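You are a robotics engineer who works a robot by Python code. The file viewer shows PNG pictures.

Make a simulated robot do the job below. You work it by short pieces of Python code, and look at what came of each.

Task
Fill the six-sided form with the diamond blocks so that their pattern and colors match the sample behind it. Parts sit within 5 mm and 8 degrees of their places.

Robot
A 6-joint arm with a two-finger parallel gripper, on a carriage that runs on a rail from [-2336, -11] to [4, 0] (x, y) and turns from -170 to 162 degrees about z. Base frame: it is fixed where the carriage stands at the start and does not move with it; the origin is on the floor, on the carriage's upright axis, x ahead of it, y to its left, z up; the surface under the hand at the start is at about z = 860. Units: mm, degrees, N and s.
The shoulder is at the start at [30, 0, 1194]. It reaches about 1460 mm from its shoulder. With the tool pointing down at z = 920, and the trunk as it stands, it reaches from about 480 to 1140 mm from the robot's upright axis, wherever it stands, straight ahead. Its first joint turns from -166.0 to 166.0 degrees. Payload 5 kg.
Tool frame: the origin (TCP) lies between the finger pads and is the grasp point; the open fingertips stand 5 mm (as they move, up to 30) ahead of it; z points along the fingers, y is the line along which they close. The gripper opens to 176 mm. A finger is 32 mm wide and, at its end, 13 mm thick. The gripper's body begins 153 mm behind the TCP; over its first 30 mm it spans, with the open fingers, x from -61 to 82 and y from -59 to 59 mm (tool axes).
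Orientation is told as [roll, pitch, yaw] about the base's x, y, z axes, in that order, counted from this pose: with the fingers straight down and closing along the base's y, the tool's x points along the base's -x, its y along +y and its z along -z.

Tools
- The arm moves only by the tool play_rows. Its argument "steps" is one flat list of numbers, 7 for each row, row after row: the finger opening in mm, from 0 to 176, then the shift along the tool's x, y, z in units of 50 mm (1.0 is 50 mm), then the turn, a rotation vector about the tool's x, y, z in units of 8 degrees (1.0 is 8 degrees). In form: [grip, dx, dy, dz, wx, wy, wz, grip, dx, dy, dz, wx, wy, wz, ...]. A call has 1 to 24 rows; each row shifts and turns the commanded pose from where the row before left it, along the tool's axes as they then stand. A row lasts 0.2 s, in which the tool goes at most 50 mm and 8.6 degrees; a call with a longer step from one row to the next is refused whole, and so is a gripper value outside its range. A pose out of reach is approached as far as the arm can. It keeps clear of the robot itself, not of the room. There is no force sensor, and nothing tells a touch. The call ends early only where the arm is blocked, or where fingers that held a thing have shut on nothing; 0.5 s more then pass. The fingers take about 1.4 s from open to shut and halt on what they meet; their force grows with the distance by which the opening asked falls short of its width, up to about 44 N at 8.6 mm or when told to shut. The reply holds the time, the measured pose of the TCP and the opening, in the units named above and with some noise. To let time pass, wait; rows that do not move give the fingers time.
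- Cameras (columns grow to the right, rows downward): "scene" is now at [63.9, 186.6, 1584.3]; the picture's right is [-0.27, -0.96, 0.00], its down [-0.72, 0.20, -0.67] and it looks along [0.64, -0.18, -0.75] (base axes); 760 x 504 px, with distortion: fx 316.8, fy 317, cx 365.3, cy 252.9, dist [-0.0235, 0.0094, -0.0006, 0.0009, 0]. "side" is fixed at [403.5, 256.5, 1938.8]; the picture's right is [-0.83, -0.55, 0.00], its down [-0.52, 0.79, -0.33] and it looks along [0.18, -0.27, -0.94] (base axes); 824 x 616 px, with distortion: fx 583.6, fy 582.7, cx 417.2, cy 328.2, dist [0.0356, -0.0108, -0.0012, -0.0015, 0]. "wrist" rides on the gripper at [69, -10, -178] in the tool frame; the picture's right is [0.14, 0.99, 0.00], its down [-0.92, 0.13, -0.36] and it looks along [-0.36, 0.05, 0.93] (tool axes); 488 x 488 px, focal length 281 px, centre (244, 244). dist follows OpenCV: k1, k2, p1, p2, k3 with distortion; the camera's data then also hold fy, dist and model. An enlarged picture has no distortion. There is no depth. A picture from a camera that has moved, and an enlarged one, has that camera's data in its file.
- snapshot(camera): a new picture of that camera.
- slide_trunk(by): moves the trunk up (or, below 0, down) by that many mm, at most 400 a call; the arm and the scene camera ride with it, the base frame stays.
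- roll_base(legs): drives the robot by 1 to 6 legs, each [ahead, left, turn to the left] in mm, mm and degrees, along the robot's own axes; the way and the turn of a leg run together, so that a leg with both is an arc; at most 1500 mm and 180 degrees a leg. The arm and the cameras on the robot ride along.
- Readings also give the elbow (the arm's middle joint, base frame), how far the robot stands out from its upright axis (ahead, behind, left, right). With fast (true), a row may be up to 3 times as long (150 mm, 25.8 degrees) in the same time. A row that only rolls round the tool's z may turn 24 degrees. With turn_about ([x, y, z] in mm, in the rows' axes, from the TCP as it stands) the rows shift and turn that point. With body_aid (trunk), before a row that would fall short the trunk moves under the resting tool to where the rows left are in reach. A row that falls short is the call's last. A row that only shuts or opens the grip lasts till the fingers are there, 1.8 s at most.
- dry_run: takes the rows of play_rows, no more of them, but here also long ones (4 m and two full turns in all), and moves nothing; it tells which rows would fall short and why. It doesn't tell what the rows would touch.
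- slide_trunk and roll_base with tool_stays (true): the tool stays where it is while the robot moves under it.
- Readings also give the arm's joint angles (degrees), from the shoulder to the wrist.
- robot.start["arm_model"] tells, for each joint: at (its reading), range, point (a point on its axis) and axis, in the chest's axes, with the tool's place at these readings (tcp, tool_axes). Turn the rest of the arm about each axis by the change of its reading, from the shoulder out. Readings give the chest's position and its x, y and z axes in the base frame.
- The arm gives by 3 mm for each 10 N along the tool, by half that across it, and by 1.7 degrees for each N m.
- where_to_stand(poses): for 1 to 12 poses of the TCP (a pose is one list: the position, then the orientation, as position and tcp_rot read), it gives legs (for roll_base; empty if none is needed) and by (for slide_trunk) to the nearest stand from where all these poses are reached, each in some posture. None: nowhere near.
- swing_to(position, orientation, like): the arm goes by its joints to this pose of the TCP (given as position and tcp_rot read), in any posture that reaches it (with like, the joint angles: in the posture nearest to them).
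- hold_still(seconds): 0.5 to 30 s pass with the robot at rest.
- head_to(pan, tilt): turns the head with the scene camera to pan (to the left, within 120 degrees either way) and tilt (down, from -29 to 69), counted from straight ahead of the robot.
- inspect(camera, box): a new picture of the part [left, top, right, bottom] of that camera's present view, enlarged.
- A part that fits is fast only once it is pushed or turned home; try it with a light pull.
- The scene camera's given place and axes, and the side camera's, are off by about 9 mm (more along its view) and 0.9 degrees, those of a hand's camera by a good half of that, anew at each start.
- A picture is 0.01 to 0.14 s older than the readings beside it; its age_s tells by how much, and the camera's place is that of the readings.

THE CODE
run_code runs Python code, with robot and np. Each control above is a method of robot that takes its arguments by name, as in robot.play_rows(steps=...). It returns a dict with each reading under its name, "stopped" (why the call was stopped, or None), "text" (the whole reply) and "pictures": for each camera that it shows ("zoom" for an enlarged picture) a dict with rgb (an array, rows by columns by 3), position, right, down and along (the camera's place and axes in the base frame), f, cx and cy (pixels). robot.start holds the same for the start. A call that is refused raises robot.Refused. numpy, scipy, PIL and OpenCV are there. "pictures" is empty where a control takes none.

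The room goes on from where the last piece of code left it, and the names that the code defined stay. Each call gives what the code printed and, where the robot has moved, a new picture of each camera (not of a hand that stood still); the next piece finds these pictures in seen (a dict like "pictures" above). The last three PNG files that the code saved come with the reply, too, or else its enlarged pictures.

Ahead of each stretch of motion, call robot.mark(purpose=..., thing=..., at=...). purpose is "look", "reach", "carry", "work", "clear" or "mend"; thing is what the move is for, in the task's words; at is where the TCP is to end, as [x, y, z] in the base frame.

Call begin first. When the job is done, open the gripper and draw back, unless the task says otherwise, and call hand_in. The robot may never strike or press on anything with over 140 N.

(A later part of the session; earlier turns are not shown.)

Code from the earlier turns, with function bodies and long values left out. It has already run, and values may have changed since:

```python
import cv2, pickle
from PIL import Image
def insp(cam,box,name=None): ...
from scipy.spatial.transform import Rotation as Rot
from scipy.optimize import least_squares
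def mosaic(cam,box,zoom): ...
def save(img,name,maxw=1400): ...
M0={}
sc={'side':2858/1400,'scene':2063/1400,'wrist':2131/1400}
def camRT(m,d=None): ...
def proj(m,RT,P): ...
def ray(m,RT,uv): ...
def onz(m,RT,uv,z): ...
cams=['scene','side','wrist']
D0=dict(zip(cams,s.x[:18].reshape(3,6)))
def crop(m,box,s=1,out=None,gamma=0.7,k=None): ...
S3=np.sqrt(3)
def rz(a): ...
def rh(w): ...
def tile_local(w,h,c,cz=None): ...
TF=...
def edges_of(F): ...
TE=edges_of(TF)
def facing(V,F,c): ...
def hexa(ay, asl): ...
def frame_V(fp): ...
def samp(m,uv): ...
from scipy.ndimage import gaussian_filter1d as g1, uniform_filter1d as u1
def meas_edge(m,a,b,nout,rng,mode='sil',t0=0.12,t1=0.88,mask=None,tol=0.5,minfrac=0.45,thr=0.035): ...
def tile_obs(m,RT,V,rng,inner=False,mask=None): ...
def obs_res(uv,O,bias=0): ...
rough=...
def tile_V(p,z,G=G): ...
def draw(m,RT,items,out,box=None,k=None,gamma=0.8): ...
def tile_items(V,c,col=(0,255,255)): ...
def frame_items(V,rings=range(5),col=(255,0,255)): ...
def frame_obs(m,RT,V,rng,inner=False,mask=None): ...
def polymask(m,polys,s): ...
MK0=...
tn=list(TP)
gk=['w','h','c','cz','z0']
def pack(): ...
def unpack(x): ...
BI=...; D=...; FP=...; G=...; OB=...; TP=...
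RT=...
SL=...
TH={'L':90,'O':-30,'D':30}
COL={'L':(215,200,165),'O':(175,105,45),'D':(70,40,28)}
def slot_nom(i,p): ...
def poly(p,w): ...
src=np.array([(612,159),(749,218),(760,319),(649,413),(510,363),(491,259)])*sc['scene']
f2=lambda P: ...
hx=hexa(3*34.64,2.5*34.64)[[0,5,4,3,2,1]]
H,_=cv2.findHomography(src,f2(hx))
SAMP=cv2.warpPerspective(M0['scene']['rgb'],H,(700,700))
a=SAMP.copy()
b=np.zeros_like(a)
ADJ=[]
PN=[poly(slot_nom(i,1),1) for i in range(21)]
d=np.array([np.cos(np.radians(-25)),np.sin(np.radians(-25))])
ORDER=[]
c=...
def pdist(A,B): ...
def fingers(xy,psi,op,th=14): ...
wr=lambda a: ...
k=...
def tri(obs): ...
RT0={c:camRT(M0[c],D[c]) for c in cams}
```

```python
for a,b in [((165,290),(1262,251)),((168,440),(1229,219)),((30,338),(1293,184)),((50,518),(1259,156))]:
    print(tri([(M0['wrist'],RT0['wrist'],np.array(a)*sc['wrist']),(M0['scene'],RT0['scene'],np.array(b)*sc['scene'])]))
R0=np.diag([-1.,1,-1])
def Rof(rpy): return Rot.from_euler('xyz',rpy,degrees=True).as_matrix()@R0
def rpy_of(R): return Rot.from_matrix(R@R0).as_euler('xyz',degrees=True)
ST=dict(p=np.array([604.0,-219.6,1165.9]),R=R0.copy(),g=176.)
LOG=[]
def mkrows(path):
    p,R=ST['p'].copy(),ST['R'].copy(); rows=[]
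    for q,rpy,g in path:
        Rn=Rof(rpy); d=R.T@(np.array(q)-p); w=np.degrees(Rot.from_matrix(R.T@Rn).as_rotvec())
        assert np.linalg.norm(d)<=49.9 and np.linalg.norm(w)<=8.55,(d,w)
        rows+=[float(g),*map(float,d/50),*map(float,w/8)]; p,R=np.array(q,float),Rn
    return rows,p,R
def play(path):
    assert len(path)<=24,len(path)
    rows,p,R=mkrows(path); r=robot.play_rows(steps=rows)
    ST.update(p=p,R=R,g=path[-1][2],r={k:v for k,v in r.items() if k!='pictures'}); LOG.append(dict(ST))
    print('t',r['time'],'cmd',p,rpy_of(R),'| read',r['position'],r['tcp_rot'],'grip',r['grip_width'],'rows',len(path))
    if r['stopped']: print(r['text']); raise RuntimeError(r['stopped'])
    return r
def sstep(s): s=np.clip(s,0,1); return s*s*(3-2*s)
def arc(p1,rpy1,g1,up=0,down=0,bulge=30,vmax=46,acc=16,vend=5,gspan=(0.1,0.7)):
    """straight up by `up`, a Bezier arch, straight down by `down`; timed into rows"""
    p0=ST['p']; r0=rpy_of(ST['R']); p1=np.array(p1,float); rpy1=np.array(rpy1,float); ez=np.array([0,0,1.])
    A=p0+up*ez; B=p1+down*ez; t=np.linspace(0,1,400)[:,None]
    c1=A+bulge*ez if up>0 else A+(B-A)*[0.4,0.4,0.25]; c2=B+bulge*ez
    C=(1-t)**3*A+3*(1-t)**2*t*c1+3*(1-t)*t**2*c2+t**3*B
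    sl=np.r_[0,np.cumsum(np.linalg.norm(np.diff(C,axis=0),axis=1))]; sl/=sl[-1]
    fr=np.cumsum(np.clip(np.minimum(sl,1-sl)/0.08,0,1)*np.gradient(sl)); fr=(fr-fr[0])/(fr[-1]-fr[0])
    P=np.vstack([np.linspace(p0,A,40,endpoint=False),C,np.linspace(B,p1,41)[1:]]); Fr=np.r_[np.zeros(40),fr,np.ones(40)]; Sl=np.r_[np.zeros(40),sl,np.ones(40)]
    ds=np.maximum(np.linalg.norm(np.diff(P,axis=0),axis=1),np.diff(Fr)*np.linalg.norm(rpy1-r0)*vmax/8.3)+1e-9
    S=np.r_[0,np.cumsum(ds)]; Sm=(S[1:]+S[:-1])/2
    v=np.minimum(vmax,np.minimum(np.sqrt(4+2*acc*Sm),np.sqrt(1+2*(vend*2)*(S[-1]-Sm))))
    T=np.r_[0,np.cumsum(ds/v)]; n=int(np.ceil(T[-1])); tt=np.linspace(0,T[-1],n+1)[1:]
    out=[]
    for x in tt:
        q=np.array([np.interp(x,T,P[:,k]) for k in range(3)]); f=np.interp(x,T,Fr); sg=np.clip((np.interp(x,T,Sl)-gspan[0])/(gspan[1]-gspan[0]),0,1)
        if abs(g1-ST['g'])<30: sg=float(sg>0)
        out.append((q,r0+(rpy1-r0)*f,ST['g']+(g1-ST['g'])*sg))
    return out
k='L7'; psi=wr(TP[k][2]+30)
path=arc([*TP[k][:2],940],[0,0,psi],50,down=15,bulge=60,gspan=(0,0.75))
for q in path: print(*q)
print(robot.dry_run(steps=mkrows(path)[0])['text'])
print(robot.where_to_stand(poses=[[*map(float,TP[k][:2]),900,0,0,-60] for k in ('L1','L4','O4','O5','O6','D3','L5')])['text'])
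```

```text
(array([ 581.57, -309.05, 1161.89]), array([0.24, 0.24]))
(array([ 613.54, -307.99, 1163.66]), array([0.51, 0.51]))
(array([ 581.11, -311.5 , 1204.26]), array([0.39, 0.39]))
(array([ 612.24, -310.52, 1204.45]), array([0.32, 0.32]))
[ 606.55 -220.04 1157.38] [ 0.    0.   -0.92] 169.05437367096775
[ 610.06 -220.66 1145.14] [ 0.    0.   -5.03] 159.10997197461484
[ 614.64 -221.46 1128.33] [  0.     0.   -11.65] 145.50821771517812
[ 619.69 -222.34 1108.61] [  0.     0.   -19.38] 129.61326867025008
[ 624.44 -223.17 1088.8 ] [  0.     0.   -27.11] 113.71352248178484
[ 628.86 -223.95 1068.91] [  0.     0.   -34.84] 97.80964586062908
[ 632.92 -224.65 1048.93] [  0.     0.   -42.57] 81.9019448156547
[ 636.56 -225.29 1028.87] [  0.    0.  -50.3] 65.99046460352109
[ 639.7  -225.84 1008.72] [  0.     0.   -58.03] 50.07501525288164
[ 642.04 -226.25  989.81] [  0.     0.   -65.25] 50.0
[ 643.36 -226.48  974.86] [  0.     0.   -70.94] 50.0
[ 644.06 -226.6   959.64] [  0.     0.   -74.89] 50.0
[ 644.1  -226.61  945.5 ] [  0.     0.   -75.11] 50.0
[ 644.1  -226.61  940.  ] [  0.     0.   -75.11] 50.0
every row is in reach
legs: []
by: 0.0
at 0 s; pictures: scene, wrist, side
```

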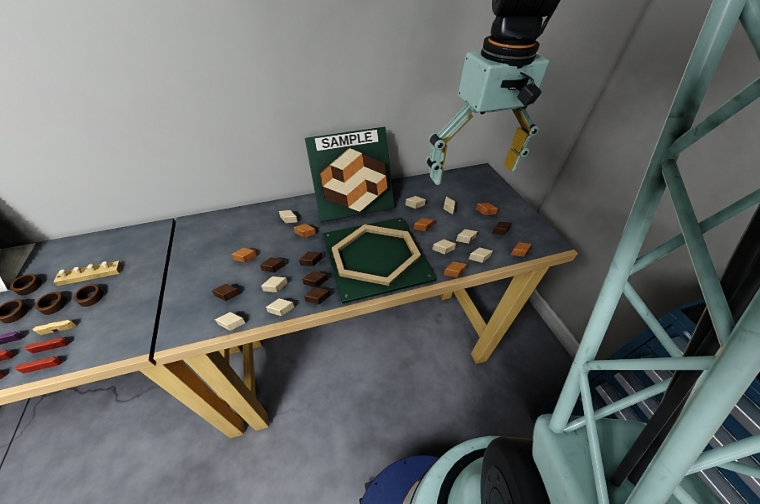

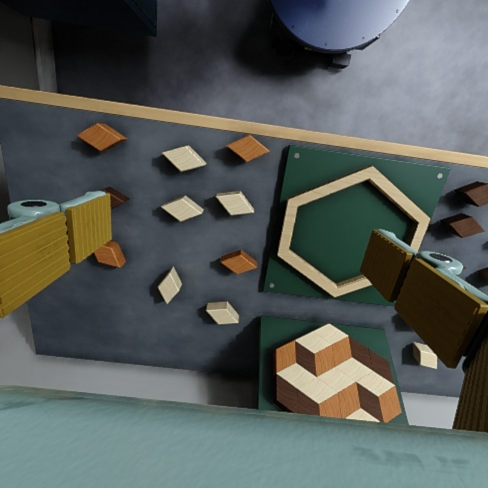

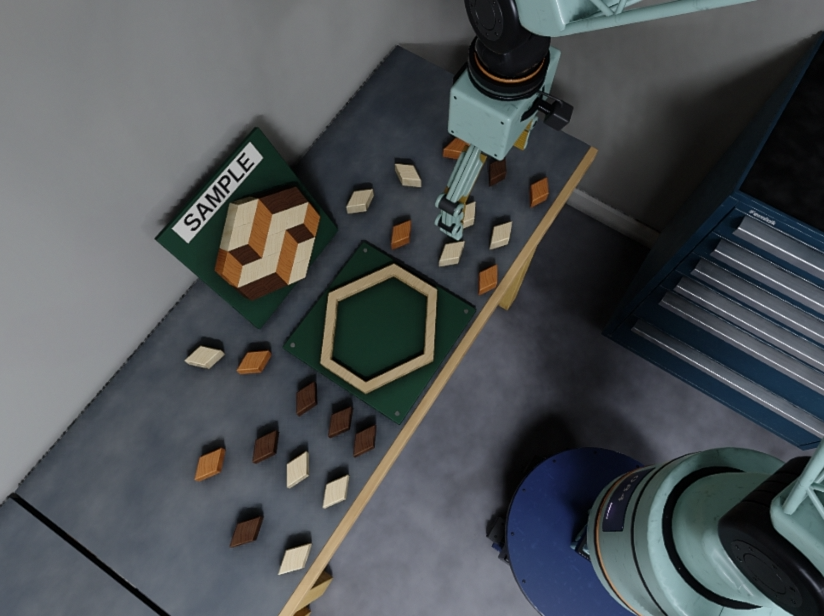

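```python
tgt=[TP[k][0]+6,TP[k][1],938]
robot.mark(purpose='reach',thing='light diamond block',at=[float(tgt[0]),float(tgt[1]),903.])
r=play(arc(tgt,[0,0,psi],50,down=15,bulge=60,gspan=(0,0.75)))
print(r['text'])
```

```text
t 3.2 cmd [ 650.1  -226.61  938.  ] [  0.     0.   -75.11] | read [649.5, -223.8, 937.7] [-0.2, 0.4, -74.9] grip 49.9 rows 14
time: 3.2
position: [649.5, -223.8, 937.7]
tcp_rot: [-0.2, 0.4, -74.9]
grip_width: 49.9
joint angles: [20.1, 37.4, 0.0, 118.8, 0.5, 24.1, 54.4]
elbow: [432.3, -149.5, 1682.8]
joints allow a turn about the tool's z of: [110.0, -220.0]
trunk travel left (down, up): [-161.0, 189.0]
robot x, y, heading: [-0.7, 2.0, 0.3]
stands out: [719.0, 2567.0, 348.0, 290.0]
chest position: [-0.5, -0.5, 1194.2]
chest axes: [[1.0, 0.0, -0.0001], [0.0, 1.0, 0.0], [0.0001, 0.0, 1.0]]
head pan, tilt: [-15.6, 48.3]
at 3 s; pictures: scene, wrist, side
```

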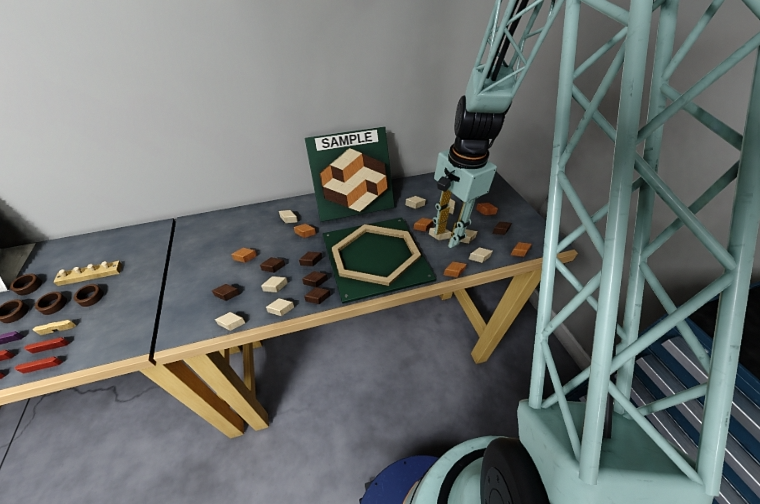

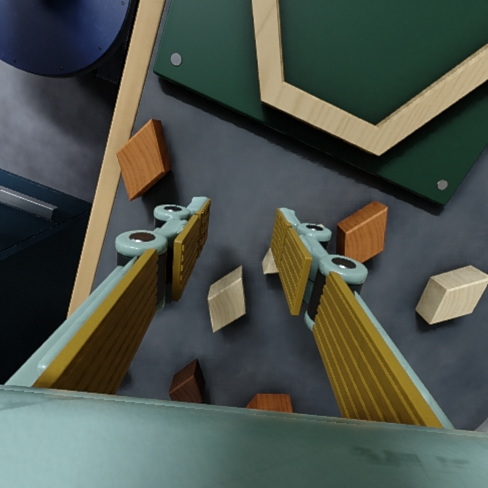

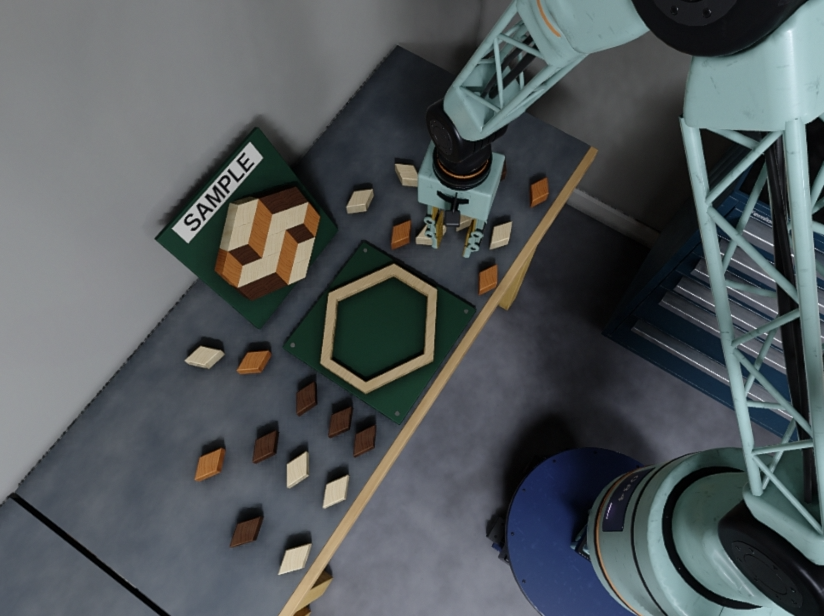

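```python
M1={}
M1['scene']=mosaic('scene',[390,185,517,269],6)
M1['side']=mosaic('side',[380,180,518,283],6)
M1['wrist']=mosaic('wrist',[100,0,488,420],3)
for c,m in M1.items(): print(c,m['rgb'].shape,save(m['rgb'],f'm_{c}.png'))
```

```text
scene (505, 760, 3) (760, 505)
side (613, 830, 3) (830, 613)
wrist (1257, 1162, 3) (1162, 1257)
at 3 s; pictures: m_scene.png, m_side.png, m_wrist.png
```

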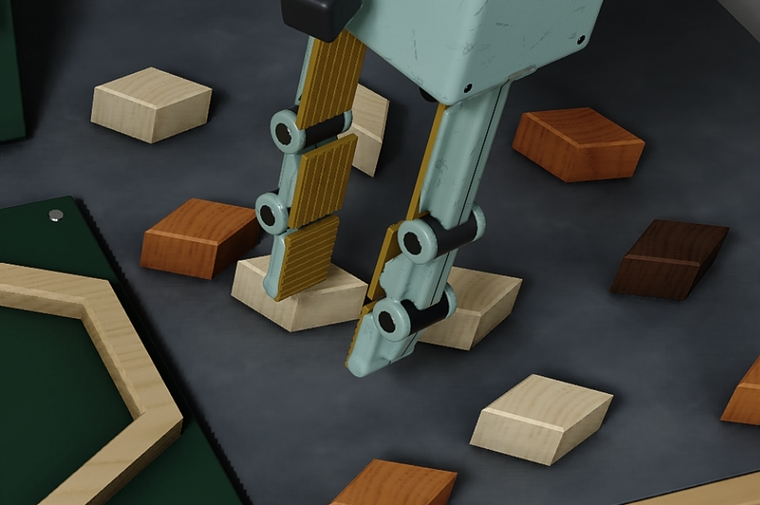

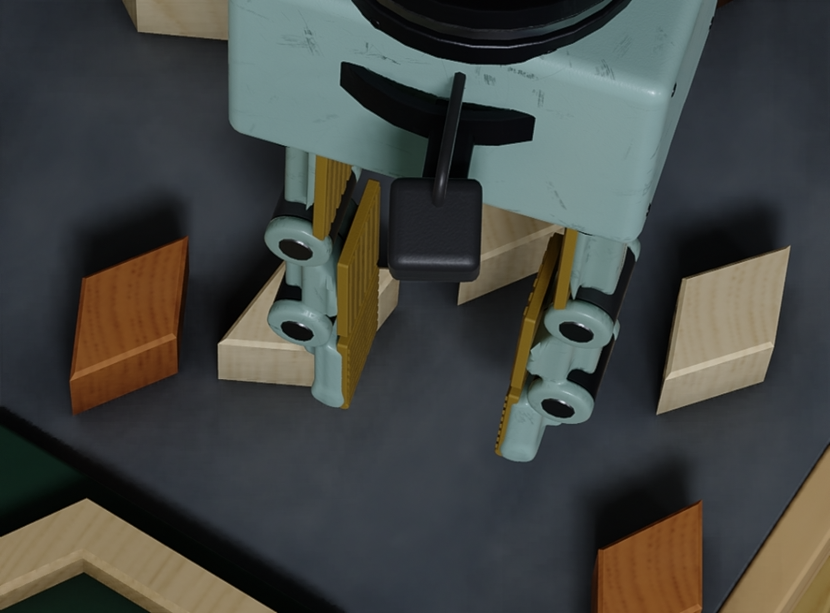

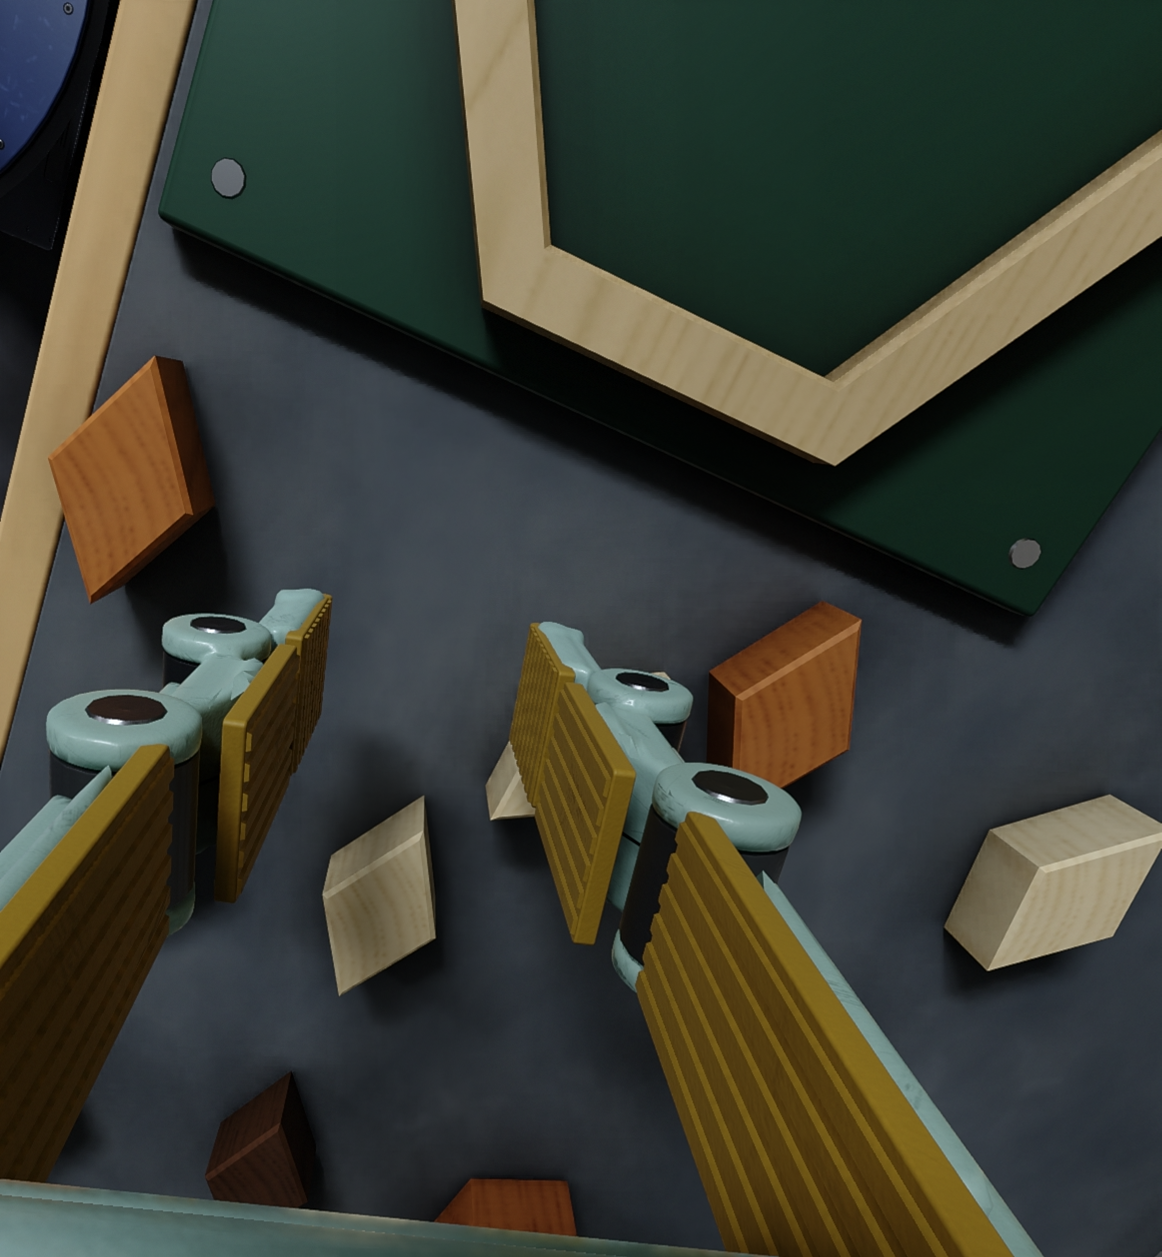

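```python
def adj(RT,d): R,c=RT; return R@Rot.from_rotvec(np.radians(d[3:6])).as_matrix(), c+R@d[:3]
def locate(m,RT,objs,mask=None,sched=((30,0),(10,0),(4,0),(2.5,1.5)),sig=(8,0.8),verbose=True):
    RTp=RT; d=np.zeros(6)
    for rng,inner in sched:
        O={k:(frame_obs if k=='F' else tile_obs)(m,RT,V,rng,inner,mask(k,RT) if mask else None) for k,V in objs.items()}
        def res(d):
            rt=adj(RTp,d); return np.concatenate([obs_res(proj(m,rt,V),O[k],BI[m['cam']])/0.3 for k,V in objs.items()]+[d[:3]/sig[0],d[3:]/sig[1]])
        s=least_squares(res,d,loss='soft_l1',f_scale=1.5); s=least_squares(res,s.x,loss='cauchy',f_scale=1.5); d=s.x; RT=adj(RTp,d)
    if verbose: print(m['cam'],'loc',d,'med',round(np.median(np.abs(s.fun))*0.3,3),{k:(len(O[k]),round(float(np.median(np.abs(obs_res(proj(m,RT,V),O[k])))),2)) for k,V in objs.items() if O[k]})
    return RT,O
objs={k:tile_V(TP[k],G['z0'],G) for k in ['O4','O3','L9','L5','D6','O6','L8']}; objs['F']=frame_V(FP)
RT1={};O1={}
RT1['wrist'],O1['wrist']=locate(M1['wrist'],camRT(M1['wrist']),objs)
for c in ('scene','side'): RT1[c],O1[c]=locate(M1[c],RT0[c],objs,sched=((4,0),(2.5,1.5)),sig=(0.3,0.03))
PADW={}
for nm,o in {'+y near':dict(wrist=(531,626),scene=(283,299),side=(348,408)),'+y far':dict(wrist=(511,742),scene=(329,276)),'-y near':dict(wrist=(331,597),scene=(346,366),side=(496,455))}.items():
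    PADW[nm],e=tri([(M1[c],RT1[c],np.array(u)+0.5) for c,u in o.items()]); print(nm,PADW[nm],e)
print('centre',(PADW['+y far']+PADW['-y near'])/2)
P=onz(M1['scene'],RT1['scene'],np.array([(238,262),(368,286)]),881); d=P[1]-P[0]
def fit_tile(views,p,z,sched=((8,0),(3,0),(2.5,1.5))):
    p=np.array(p,float)
    for rng,inner in sched:
        O=[tile_obs(m,RT,tile_V(p,z,G),rng,inner,mk) for m,RT,mk in views]; p0=p.copy()
        res=lambda x:np.concatenate([obs_res(proj(m,RT,tile_V(x,z,G)),o,BI[m['cam']])/0.3 for (m,RT,mk),o in zip(views,O)]+[(x-p0)/5])
        s=least_squares(res,p,loss='soft_l1'); s=least_squares(res,s.x,loss='cauchy',f_scale=1.5); p=s.x
    return p,[len(o) for o in O],round(float(np.median(np.abs(s.fun))*0.3),3)
p,n,e=fit_tile([(M1[c],RT1[c],None) for c in cams],[*P.mean(0)[:2],np.degrees(np.arctan2(d[1],d[0]))%180]); print(p,n,e)
TP0=dict(TP); TP=dict(TP); TP['L7']=p
print('wrist cam world',RT1['wrist'][1],'reported',M1['wrist']['position'], 'start',RT0['wrist'][1],M0['wrist']['position'])
draw(M1['scene'],RT1['scene'],tile_items(tile_V(p,G['z0'],G),RT1['scene'][1]),'a.png',box=(200,170,480,400));
crop(M1['wrist'],[240,560,620,830],out='b.png');
```

```text
wrist loc [-4.66  4.28  3.82  0.13 -0.   -0.09] med 0.042 {'O4': (10, 0.12), 'O3': (10, 0.07), 'L9': (9, 0.14), 'L5': (11, 0.09), 'D6': (8, 0.05), 'O6': (5, 0.09), 'F': (12, 0.12)}
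scene loc [-0.04 -0.29  0.48 -0.01  0.01  0.  ] med 0.049 {'O4': (5, 0.05), 'O3': (11, 0.07), 'L9': (9, 0.05), 'L5': (11, 0.06), 'D6': (10, 0.04), 'O6': (11, 0.06), 'L8': (11, 0.02), 'F': (16, 0.06)}
side loc [-0.02  0.02 -0.11  0.    0.    0.  ] med 0.041 {'O4': (6, 0.06), 'O3': (10, 0.03), 'L9': (2, 0.06), 'L8': (9, 0.05), 'F': (7, 0.08)}
+y near [ 664.61 -205.5   905.32] [0.7  1.65 1.17]
+y far [ 673.65 -236.34  905.35] [0.63 0.63]
-y near [ 615.53 -218.79  901.98] [0.24 0.41 0.51]
centre [ 644.59 -227.57  903.66]
Traceback (most recent call last):
  File "code13", line 28, in <module>
    p,n,e=fit_tile([(M1[c],RT1[c],None) for c in cams],[*P.mean(0)[:2],np.degrees(np.arctan2(d[1],d[0]))%180]); print(p,n,e)
          ~~~~~~~~^^^^^^^^^^^^^^^^^^^^^^^^^^^^^^^^^^^^^^^^^^^^^^^^^^^^^^^^^^^^^^^^^^^^^^^^^^^^^^^^^^^^^^^^^^^^
TypeError: fit_tile() missing 1 required positional argument: 'z'
at 3 s; pictures: none, as the robot has not moved
```

```python
RT1['scene'],O1['scene']=locate(M1['scene'],RT0['scene'],objs,sched=((4,0),(2.5,1.5)),sig=(1.5,0.08))
p,n,e=fit_tile([(M1[c],RT1[c],None) for c in cams],[*P.mean(0)[:2],np.degrees(np.arctan2(d[1],d[0]))%180],G['z0']); print(p,n,e)
TP0=dict(TP); TP=dict(TP); TP['L7']=p
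print('wrist cam world',RT1['wrist'][1],'reported',M1['wrist']['position'], 'start',RT0['wrist'][1],M0['wrist']['position'])
a=draw(M1['scene'],RT1['scene'],tile_items(tile_V(p,G['z0'],G),RT1['scene'][1]),'a.png',box=(200,170,480,400));
W1=mosaic('wrist',[165,180,320,261],6); print(W1['rgb'].shape)
crop(W1,[0,0,2000,2000],out='b.png',k=1.5);
crop(M1['side'],[260,280,620,480],out='c.png',k=4);
print([(round(wr(p[2]+s)),round(min(pdist(f,poly(TP[j],34.6)) for j in tn if j!='L7' for f in fingers(p[:2],p[2]+s,50)),1)) for s in (30,-30)])
sn=robot.snapshot(camera='wrist'); print(sn['text'],{a:b for a,b in sn['pictures']['wrist'].items() if a!='rgb'})
```

```text
scene loc [-0.17 -0.49  0.51 -0.03  0.02  0.  ] med 0.045 {'O4': (5, 0.06), 'O3': (11, 0.07), 'L9': (9, 0.04), 'L5': (11, 0.05), 'D6': (10, 0.04), 'O6': (11, 0.04), 'L8': (11, 0.03), 'F': (16, 0.05)}
[ 702.86 -240.2    58.58] [9, 7, 3] 0.297
wrist cam world [ 622.   -167.76 1113.97] reported [ 624.2 -161.  1116. ] start [ 534.21 -227.47 1344.86] [ 534.  -227.5 1343.9]
(488, 934, 3)
[(89, np.float64(2.2)), (29, np.float64(27.9))]
taken {'position': array([ 624.2, -161. , 1116. ]), 'right': array([ 0.92,  0.39, -0.  ]), 'down': array([ 0.37, -0.86,  0.36]), 'along': array([ 0.14, -0.33, -0.93]), 'f': 280.8, 'cx': 244.0, 'cy': 244.0, 'age_s': 0.018}
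at 3 s; pictures: a.png, b.png, c.png
```

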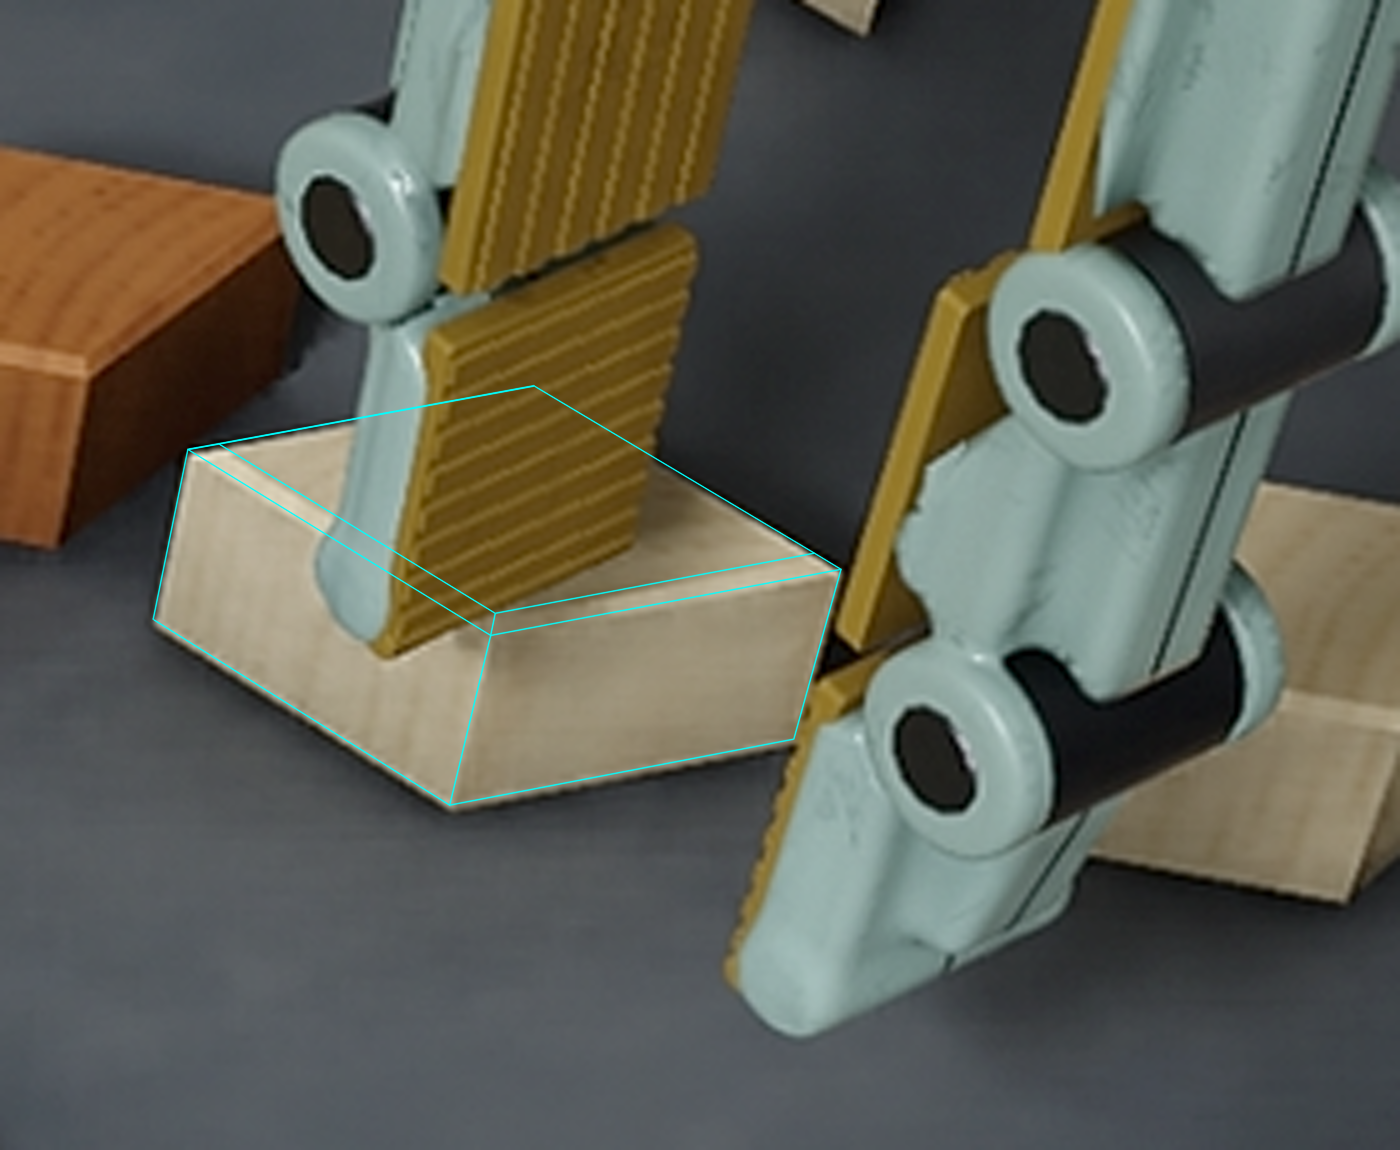

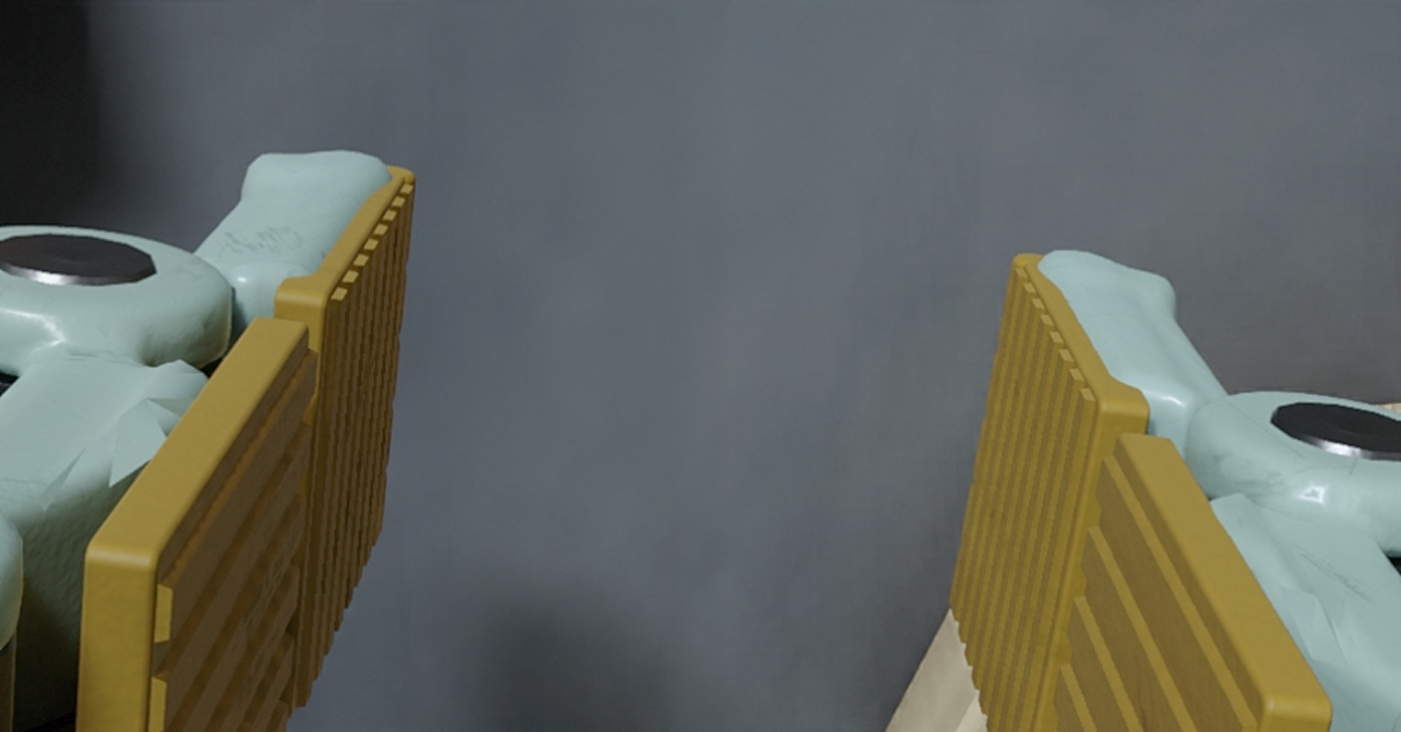

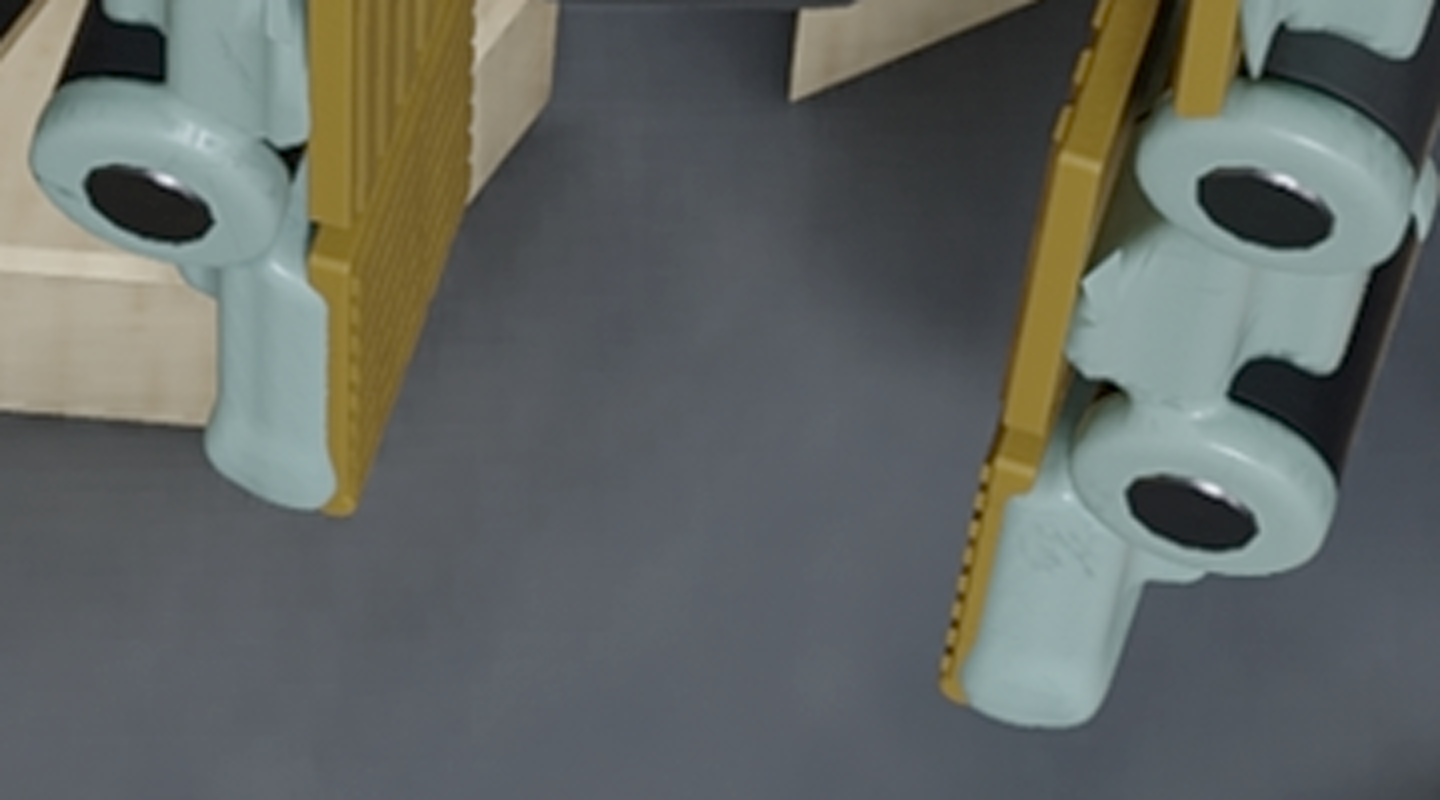

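```python
def T6(x): return Rot.from_euler('xyz',x[3:6],degrees=True).as_matrix(),np.array(x[:3])
def tile_V6(x): R,t=T6(x); return tile_local(G['w'],G['h'],G['c'],G['cz'])@R.T+t
def fit_tile6(views,x,sched=((4,0),(2.5,1.5),(2,1.5)),sig=(5,5,5,3,3,5),prior=None):
    x=np.array(x,float); x0=x.copy() if prior is None else np.array(prior,float)
    for rng,inner in sched:
        O=[tile_obs(m,RT,tile_V6(x),rng,inner,mk) for m,RT,mk in views]
        res=lambda x:np.concatenate([obs_res(proj(m,RT,tile_V6(x)),o,BI[m['cam']])/0.3 for (m,RT,mk),o in zip(views,O)]+[(x-x0)/sig])
        s=least_squares(res,x,loss='soft_l1'); s=least_squares(res,s.x,loss='cauchy',f_scale=1.5); x=s.x
    return x,[len(o) for o in O],round(float(np.median(np.abs(s.fun))*0.3),3),np.sqrt(np.diag(np.linalg.pinv(s.jac.T@s.jac)))
for kk in ('L7','O3','L9'): print(kk,fit_tile6([(M1[c],RT1[c],None) for c in cams],[*TP[kk][:2],G['z0'],0,0,TP[kk][2]]))
sd=lambda u:np.array(u)/4+[260,280]; sn_=lambda u:np.array(u)/5+[200,170]
pins={'-d':dict(wrist=(218.5,625),side=sd((1191,512)),scene=sn_((935,760))),'-m':dict(wrist=(126.5,709),side=sd((1266,208)),scene=sn_((1063,367))),
'+d':dict(wrist=(643,681),side=sd((150,204)),scene=sn_((337,227))),'+m':dict(wrist=(729.5,787),side=(295,249.5),scene=(284.3,131.3))}
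PIN={}
for nm,o in pins.items():
    PIN[nm],e=tri([(M1[c],RT1[c],np.array(u)) for c,u in o.items()]); print(nm,PIN[nm],e)
wv=lambda u:(W1,RT1['wrist'],np.array(u)/1.5)
for nm,o in {'+y near':[wv((1014,257)),(M1['scene'],RT1['scene'],sn_((392,660))),(M1['side'],RT1['side'],sd((353,518)))],
 '+y far':[wv((951,606)),(M1['scene'],RT1['scene'],sn_((634,546)))],
 '-y near':[wv((415,171)),(M1['scene'],RT1['scene'],sn_((721,980))),(M1['side'],RT1['side'],sd((938,698)))]}.items():
    PADW[nm],e=tri(o); print(nm,PADW[nm],e)
print('pins mid',(PIN['-d']+PIN['+d'])/2,(PIN['-m']+PIN['+m'])/2,'dir',PIN['+d']-PIN['-d'],PIN['+m']-PIN['-m'],PADW['+y near']-PADW['-y near'])
am=robot.start['arm_model']
def FK(q):
    R=np.eye(3);t=np.zeros(3)
    for a,p,ax,qq in zip(am['at'],am['point'],am['axis'],q):
        ax=np.array(ax)
        if np.linalg.norm(ax)<.5: continue
        Ri=Rot.from_rotvec(np.radians(qq-a)*ax/np.linalg.norm(ax)).as_matrix(); t=t+R@(p-Ri@p); R=R@Ri
    return R@am['tcp']+t+[-0.5,-0.5,1194.2],R@np.array(am['tool_axes']).T
p_,R_=FK(ST['r']['joint angles']); print(p_,rpy_of(R_))
for m,r_ in ((M0['wrist'],robot.start),(M1['wrist'],ST['r'])):
    Rt=Rof(r_['tcp_rot']); Rc,cc=camRT(m); print(Rt.T@(cc-r_['position'])); print(np.array2string(Rt.T@Rc,precision=4))
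```

```text
L7 (array([ 703.23, -240.78,  854.22,    0.19,    0.06,   58.48]), [10, 7, 3], 0.06, array([0.07, 0.11, 0.14, 0.18, 0.18, 0.13]))
O3 (array([ 753.92, -205.6 ,  855.59,   -0.03,    0.04,   88.26]), [11, 10, 10], 0.047, array([0.06, 0.06, 0.09, 0.11, 0.13, 0.08]))
L9 (array([ 666.3 , -315.44,  855.64,    0.03,   -0.05,   88.59]), [9, 3, 9], 0.027, array([0.06, 0.1 , 0.11, 0.13, 0.18, 0.11]))
-d [ 598.29 -221.59  949.22] [0.06 0.03 0.03]
-m [ 597.17 -222.07  999.93] [0.1  0.1  0.04]
+d [ 681.83 -198.54  949.56] [0.08 0.11 0.06]
+m [ 682.76 -198.14 1001.66] [0.42 0.54 0.45]
+y near [ 664.83 -204.76  903.83] [0.14 0.13 0.25]
+y far [ 673.44 -235.71  903.84] [0.03 0.03]
-y near [ 615.81 -218.01  902.65] [0.14 0.08 0.06]
pins mid [ 640.06 -210.07  949.39] [ 639.97 -210.1  1000.8 ] dir [83.54 23.06  0.34] [85.59 23.93  1.74] [49.03 13.25  1.18]
[ 649.31 -226.17  937.66] [ -0.12   0.34 -74.95]
[  70.61   -7.3  -177.98]
[[ 0.1387 -0.9223 -0.3606]
 [ 0.9903  0.1297  0.0492]
 [ 0.0014 -0.364   0.9314]]
[  68.47   -8.69 -177.8 ]
[[ 0.1374 -0.9222 -0.3614]
 [ 0.9905  0.1275  0.0512]
 [-0.0012 -0.365   0.931 ]]
at 3 s; pictures: none, as the robot has not moved
```

```python
TP['L7']=np.array([703.23,-240.78,58.48])
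# hand frame H: origin between the fingertips, axes like the base at orientation 0
Rh=rz(-74.57); th_=np.array([644.65,-226.85,903.3]); Rc,cc=RT1['wrist']
HE=(Rh.T@Rc,Rh.T@(cc-th_)); print(HE[1])
def cam_from_hand(h): R,t=T6(h); return R@HE[0],t+R@HE[1]
def to6(R,t): return np.r_[t,Rot.from_matrix(R).as_euler('xyz',degrees=True)]
def hand_from_cam(RT): R=RT[0]@HE[0].T; return to6(R,RT[1]-R@HE[1])
def cmd6(): return np.r_[ST['p']+ST['R']@[0,0,30],rpy_of(ST['R'])]   # commanded fingertip pose
def tcp_of(c6): return c6[:3]-Rof(c6[3:])@[0,0,30]
CAL=[(np.array([604.0,-219.6,1135.9,0,0,0]),hand_from_cam(RT0['wrist'])),(cmd6(),hand_from_cam(RT1['wrist']))]
for c,h in CAL: print(c,h-c)
def base_err(c):
    return np.r_[(rz(0.42)-np.eye(3))@(c[:3]-[650,-226,900])+[-5.4,-0.2,-4.7],0,0,0.45]
def kern(A,B):
    a=(A[:,:3]-[670,0,890]);b=(B[:,:3]-[670,0,890]); d2=(((a[:,None]-b[None])/200)**2).sum(-1); dy=np.radians(A[:,None,5]-B[None,:,5])
    return 4+(a@b.T)*0.006**2+0.5*np.exp(-d2/2)+0.5*np.cos(dy)+0.05*np.exp(-d2*4-dy**2)
def err_at(c):
    A=np.array([q for q,h in CAL]); Y=np.array([h-q-base_err(q) for q,h in CAL])
    return base_err(c)+(kern(c[None],A)@np.linalg.solve(kern(A,A)+0.06*np.eye(len(A)),Y))[0]
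def cmd_for(h):
    h=np.array(h,float); c=h.copy()
    for _ in range(3): c=h-err_at(c)
    return c
from scipy.spatial import ConvexHull
def hull(V): return np.unique(np.round(ConvexHull(V).equations,6),axis=0)
def boxV(x,y,z): return np.array([[a,b,c] for a in x for b in y for c in z],float)
def hand_hulls(h,op,cam):
    R,t=T6(h); B=[]
    for s in (1,-1):
        B+=[boxV((-17,17),(s*(op/2-0.3),s*(op/2+15)),(-0.5,45)),boxV((-19.5,19.5),(s*(op/2),s*(op/2+31)),(32,115)),boxV((-18,18),(s*(op/2+3),s*(op/2+40)),(100,183))]
    B.append(boxV((-42,61),(-60,60),(183,280)))
    if cam!='wrist': B.append(boxV((-90,-45),(-30,12),(195,280)))
    return [hull(b@R.T+t) for b in B]
def visible(P,c,hulls,eps=0.15):
    d=c-P; L=np.linalg.norm(d,axis=1); d=d/L[:,None]; vis=np.ones(len(P),bool)
    for E in hulls:
        f=P@E[:,:3].T+E[:,3]; g=d@E[:,:3].T; g=np.where(np.abs(g)<1e-9,1e-9,g); t=-f/g
        lo=np.maximum(np.where(g<0,t,-1e9).max(1),eps); hi=np.minimum(np.where(g>0,t,1e9).min(1),L); vis&=~(lo<hi)
    return vis
PL={}   # slot -> measured pose of the placed block
def world_objs():
    o={k:tile_V(TP[k],G['z0'],G) for k in TP}; o.update({i:tile_V(p,FP[8],G) for i,p in PL.items()}); o['F']=frame_V(FP); return o
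def frame_hulls():
    V=frame_V(FP); return [(hull(W),W.mean(0)) for W in (V[[6*r+j for r in range(5) for j in (i,(i+1)%6)]] for i in range(6))]
def masker(objs,h,op,cam):
    HH={k:(hull(V),V.mean(0)) for k,V in objs.items() if k!='F'}; FH=frame_hulls()
    def mk(k,RT):
        hs=hand_hulls(hand_from_cam(RT) if cam=='wrist' else h,op,cam); ce=objs[k].mean(0)
        hs+=[E for j,(E,c) in HH.items() if j!=k and np.linalg.norm(c-ce)<(200 if k=='F' else 130)]
        if k!='F': hs+=[E for E,c in FH if np.linalg.norm(c-ce)<130]
        return lambda P,uv:visible(P,RT[1],hs)
    return mk
def inview(m,RT,V):
    q=(V-RT[1])@RT[0]
    if (q[:,2]<20).any(): return False
    uv=proj(m,RT,V); H,W=m['rgb'].shape[:2]; return ((uv>0)&(uv<[W,H])).all(1).sum()>=3
def where(box=(0,0,488,400),zoom=2.5,held=None,add=True,skip=(),sched=((20,0),(8,0),(3,0),(2,1.5))):
    m=mosaic('wrist',box,zoom); c=cmd6(); hp=c+err_at(c); RT=cam_from_hand(hp); ob=world_objs()
    if held is not None: ob['held']=held
    mk=masker(ob,hp,ST['r']['grip_width'],'wrist')
    RT,O=locate(m,RT,{k:V for k,V in ob.items() if k!='held' and k not in skip and not isinstance(k,int) and inview(m,RT,V)},mk,sched=sched,sig=(3,0.5))
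    h=hand_from_cam(RT); print('hand',h,'vs predicted',h-hp)
    if add: CAL.append((c,h))
    return m,RT,h
DEPTH=8.
k='L9'; psi=wr(TP[k][2]+30)
print('clear',min(pdist(f,poly(TP[j],34.6)) for j in TP if j!=k for f in fingers(TP[k][:2],psi,50)))
hg=np.array([*TP[k][:2],G['z0']+G['h']-DEPTH,0,0,psi]); c=cmd_for(hg)
path=arc(tcp_of(c),c[3:],50,down=14,bulge=22)
for q in path: print(*q)
robot.mark(purpose='reach',thing='light diamond block',at=[float(v) for v in tcp_of(c)])
play(path)
m,RT,h=where(skip=('L7',k)); print('want',hg)
draw(m,RT,sum([tile_items(V,RT[1]) for j,V in world_objs().items() if j!='F' and inview(m,RT,V)],[]),'a.png')
ms=mosaic('scene',[400,185,527,269],6); save(ms['rgb'],'b.png')
```

```text
[-62.99  -6.11 210.67]
[ 604.  -219.6 1135.9    0.     0.     0. ] [-5.66 -0.71 -1.33  0.17 -0.32  0.38]
[ 650.1  -226.61  908.      0.      0.    -75.11] [-5.45 -0.24 -4.7  -0.    0.    0.54]
clear 14.69941416588019
[ 652.27 -235.78  937.36] [  0.    -0.   -74.28] 50.0
[ 657.88 -259.44  937.31] [  0.    -0.   -70.71] 50.0
[ 665.43 -291.35  937.17] [  0.    -0.   -65.92] 50.0
[ 670.64 -313.35  929.72] [  0.    -0.   -62.36] 50.0
[ 671.14 -315.43  915.1 ] [  0.    -0.   -61.92] 50.0
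[ 671.14 -315.43  909.27] [  0.    -0.   -61.92] 50.0
t 4.8 cmd [ 671.14 -315.43  909.27] [  0.    -0.   -61.92] | read [669.7, -314.1, 908.2] [0.1, 0.0, -62.2] grip 49.9 rows 6
wrist loc [-0.71 -0.91  0.99 -0.36  0.07  0.37] med 0.083 {'L5': (6, 0.05), 'O3': (9, 0.08), 'O4': (6, 0.13), 'L8': (10, 0.16), 'F': (2, 0.25)}
hand [ 666.55 -316.39  873.67    0.24   -0.33  -61.7 ] vs predicted [ 0.21 -0.87 -0.85  0.24 -0.33 -0.33]
want [ 666.34 -315.52  874.52    0.      0.    -61.37]
at 5 s; pictures: scene, wrist, side, a.png, b.png
```

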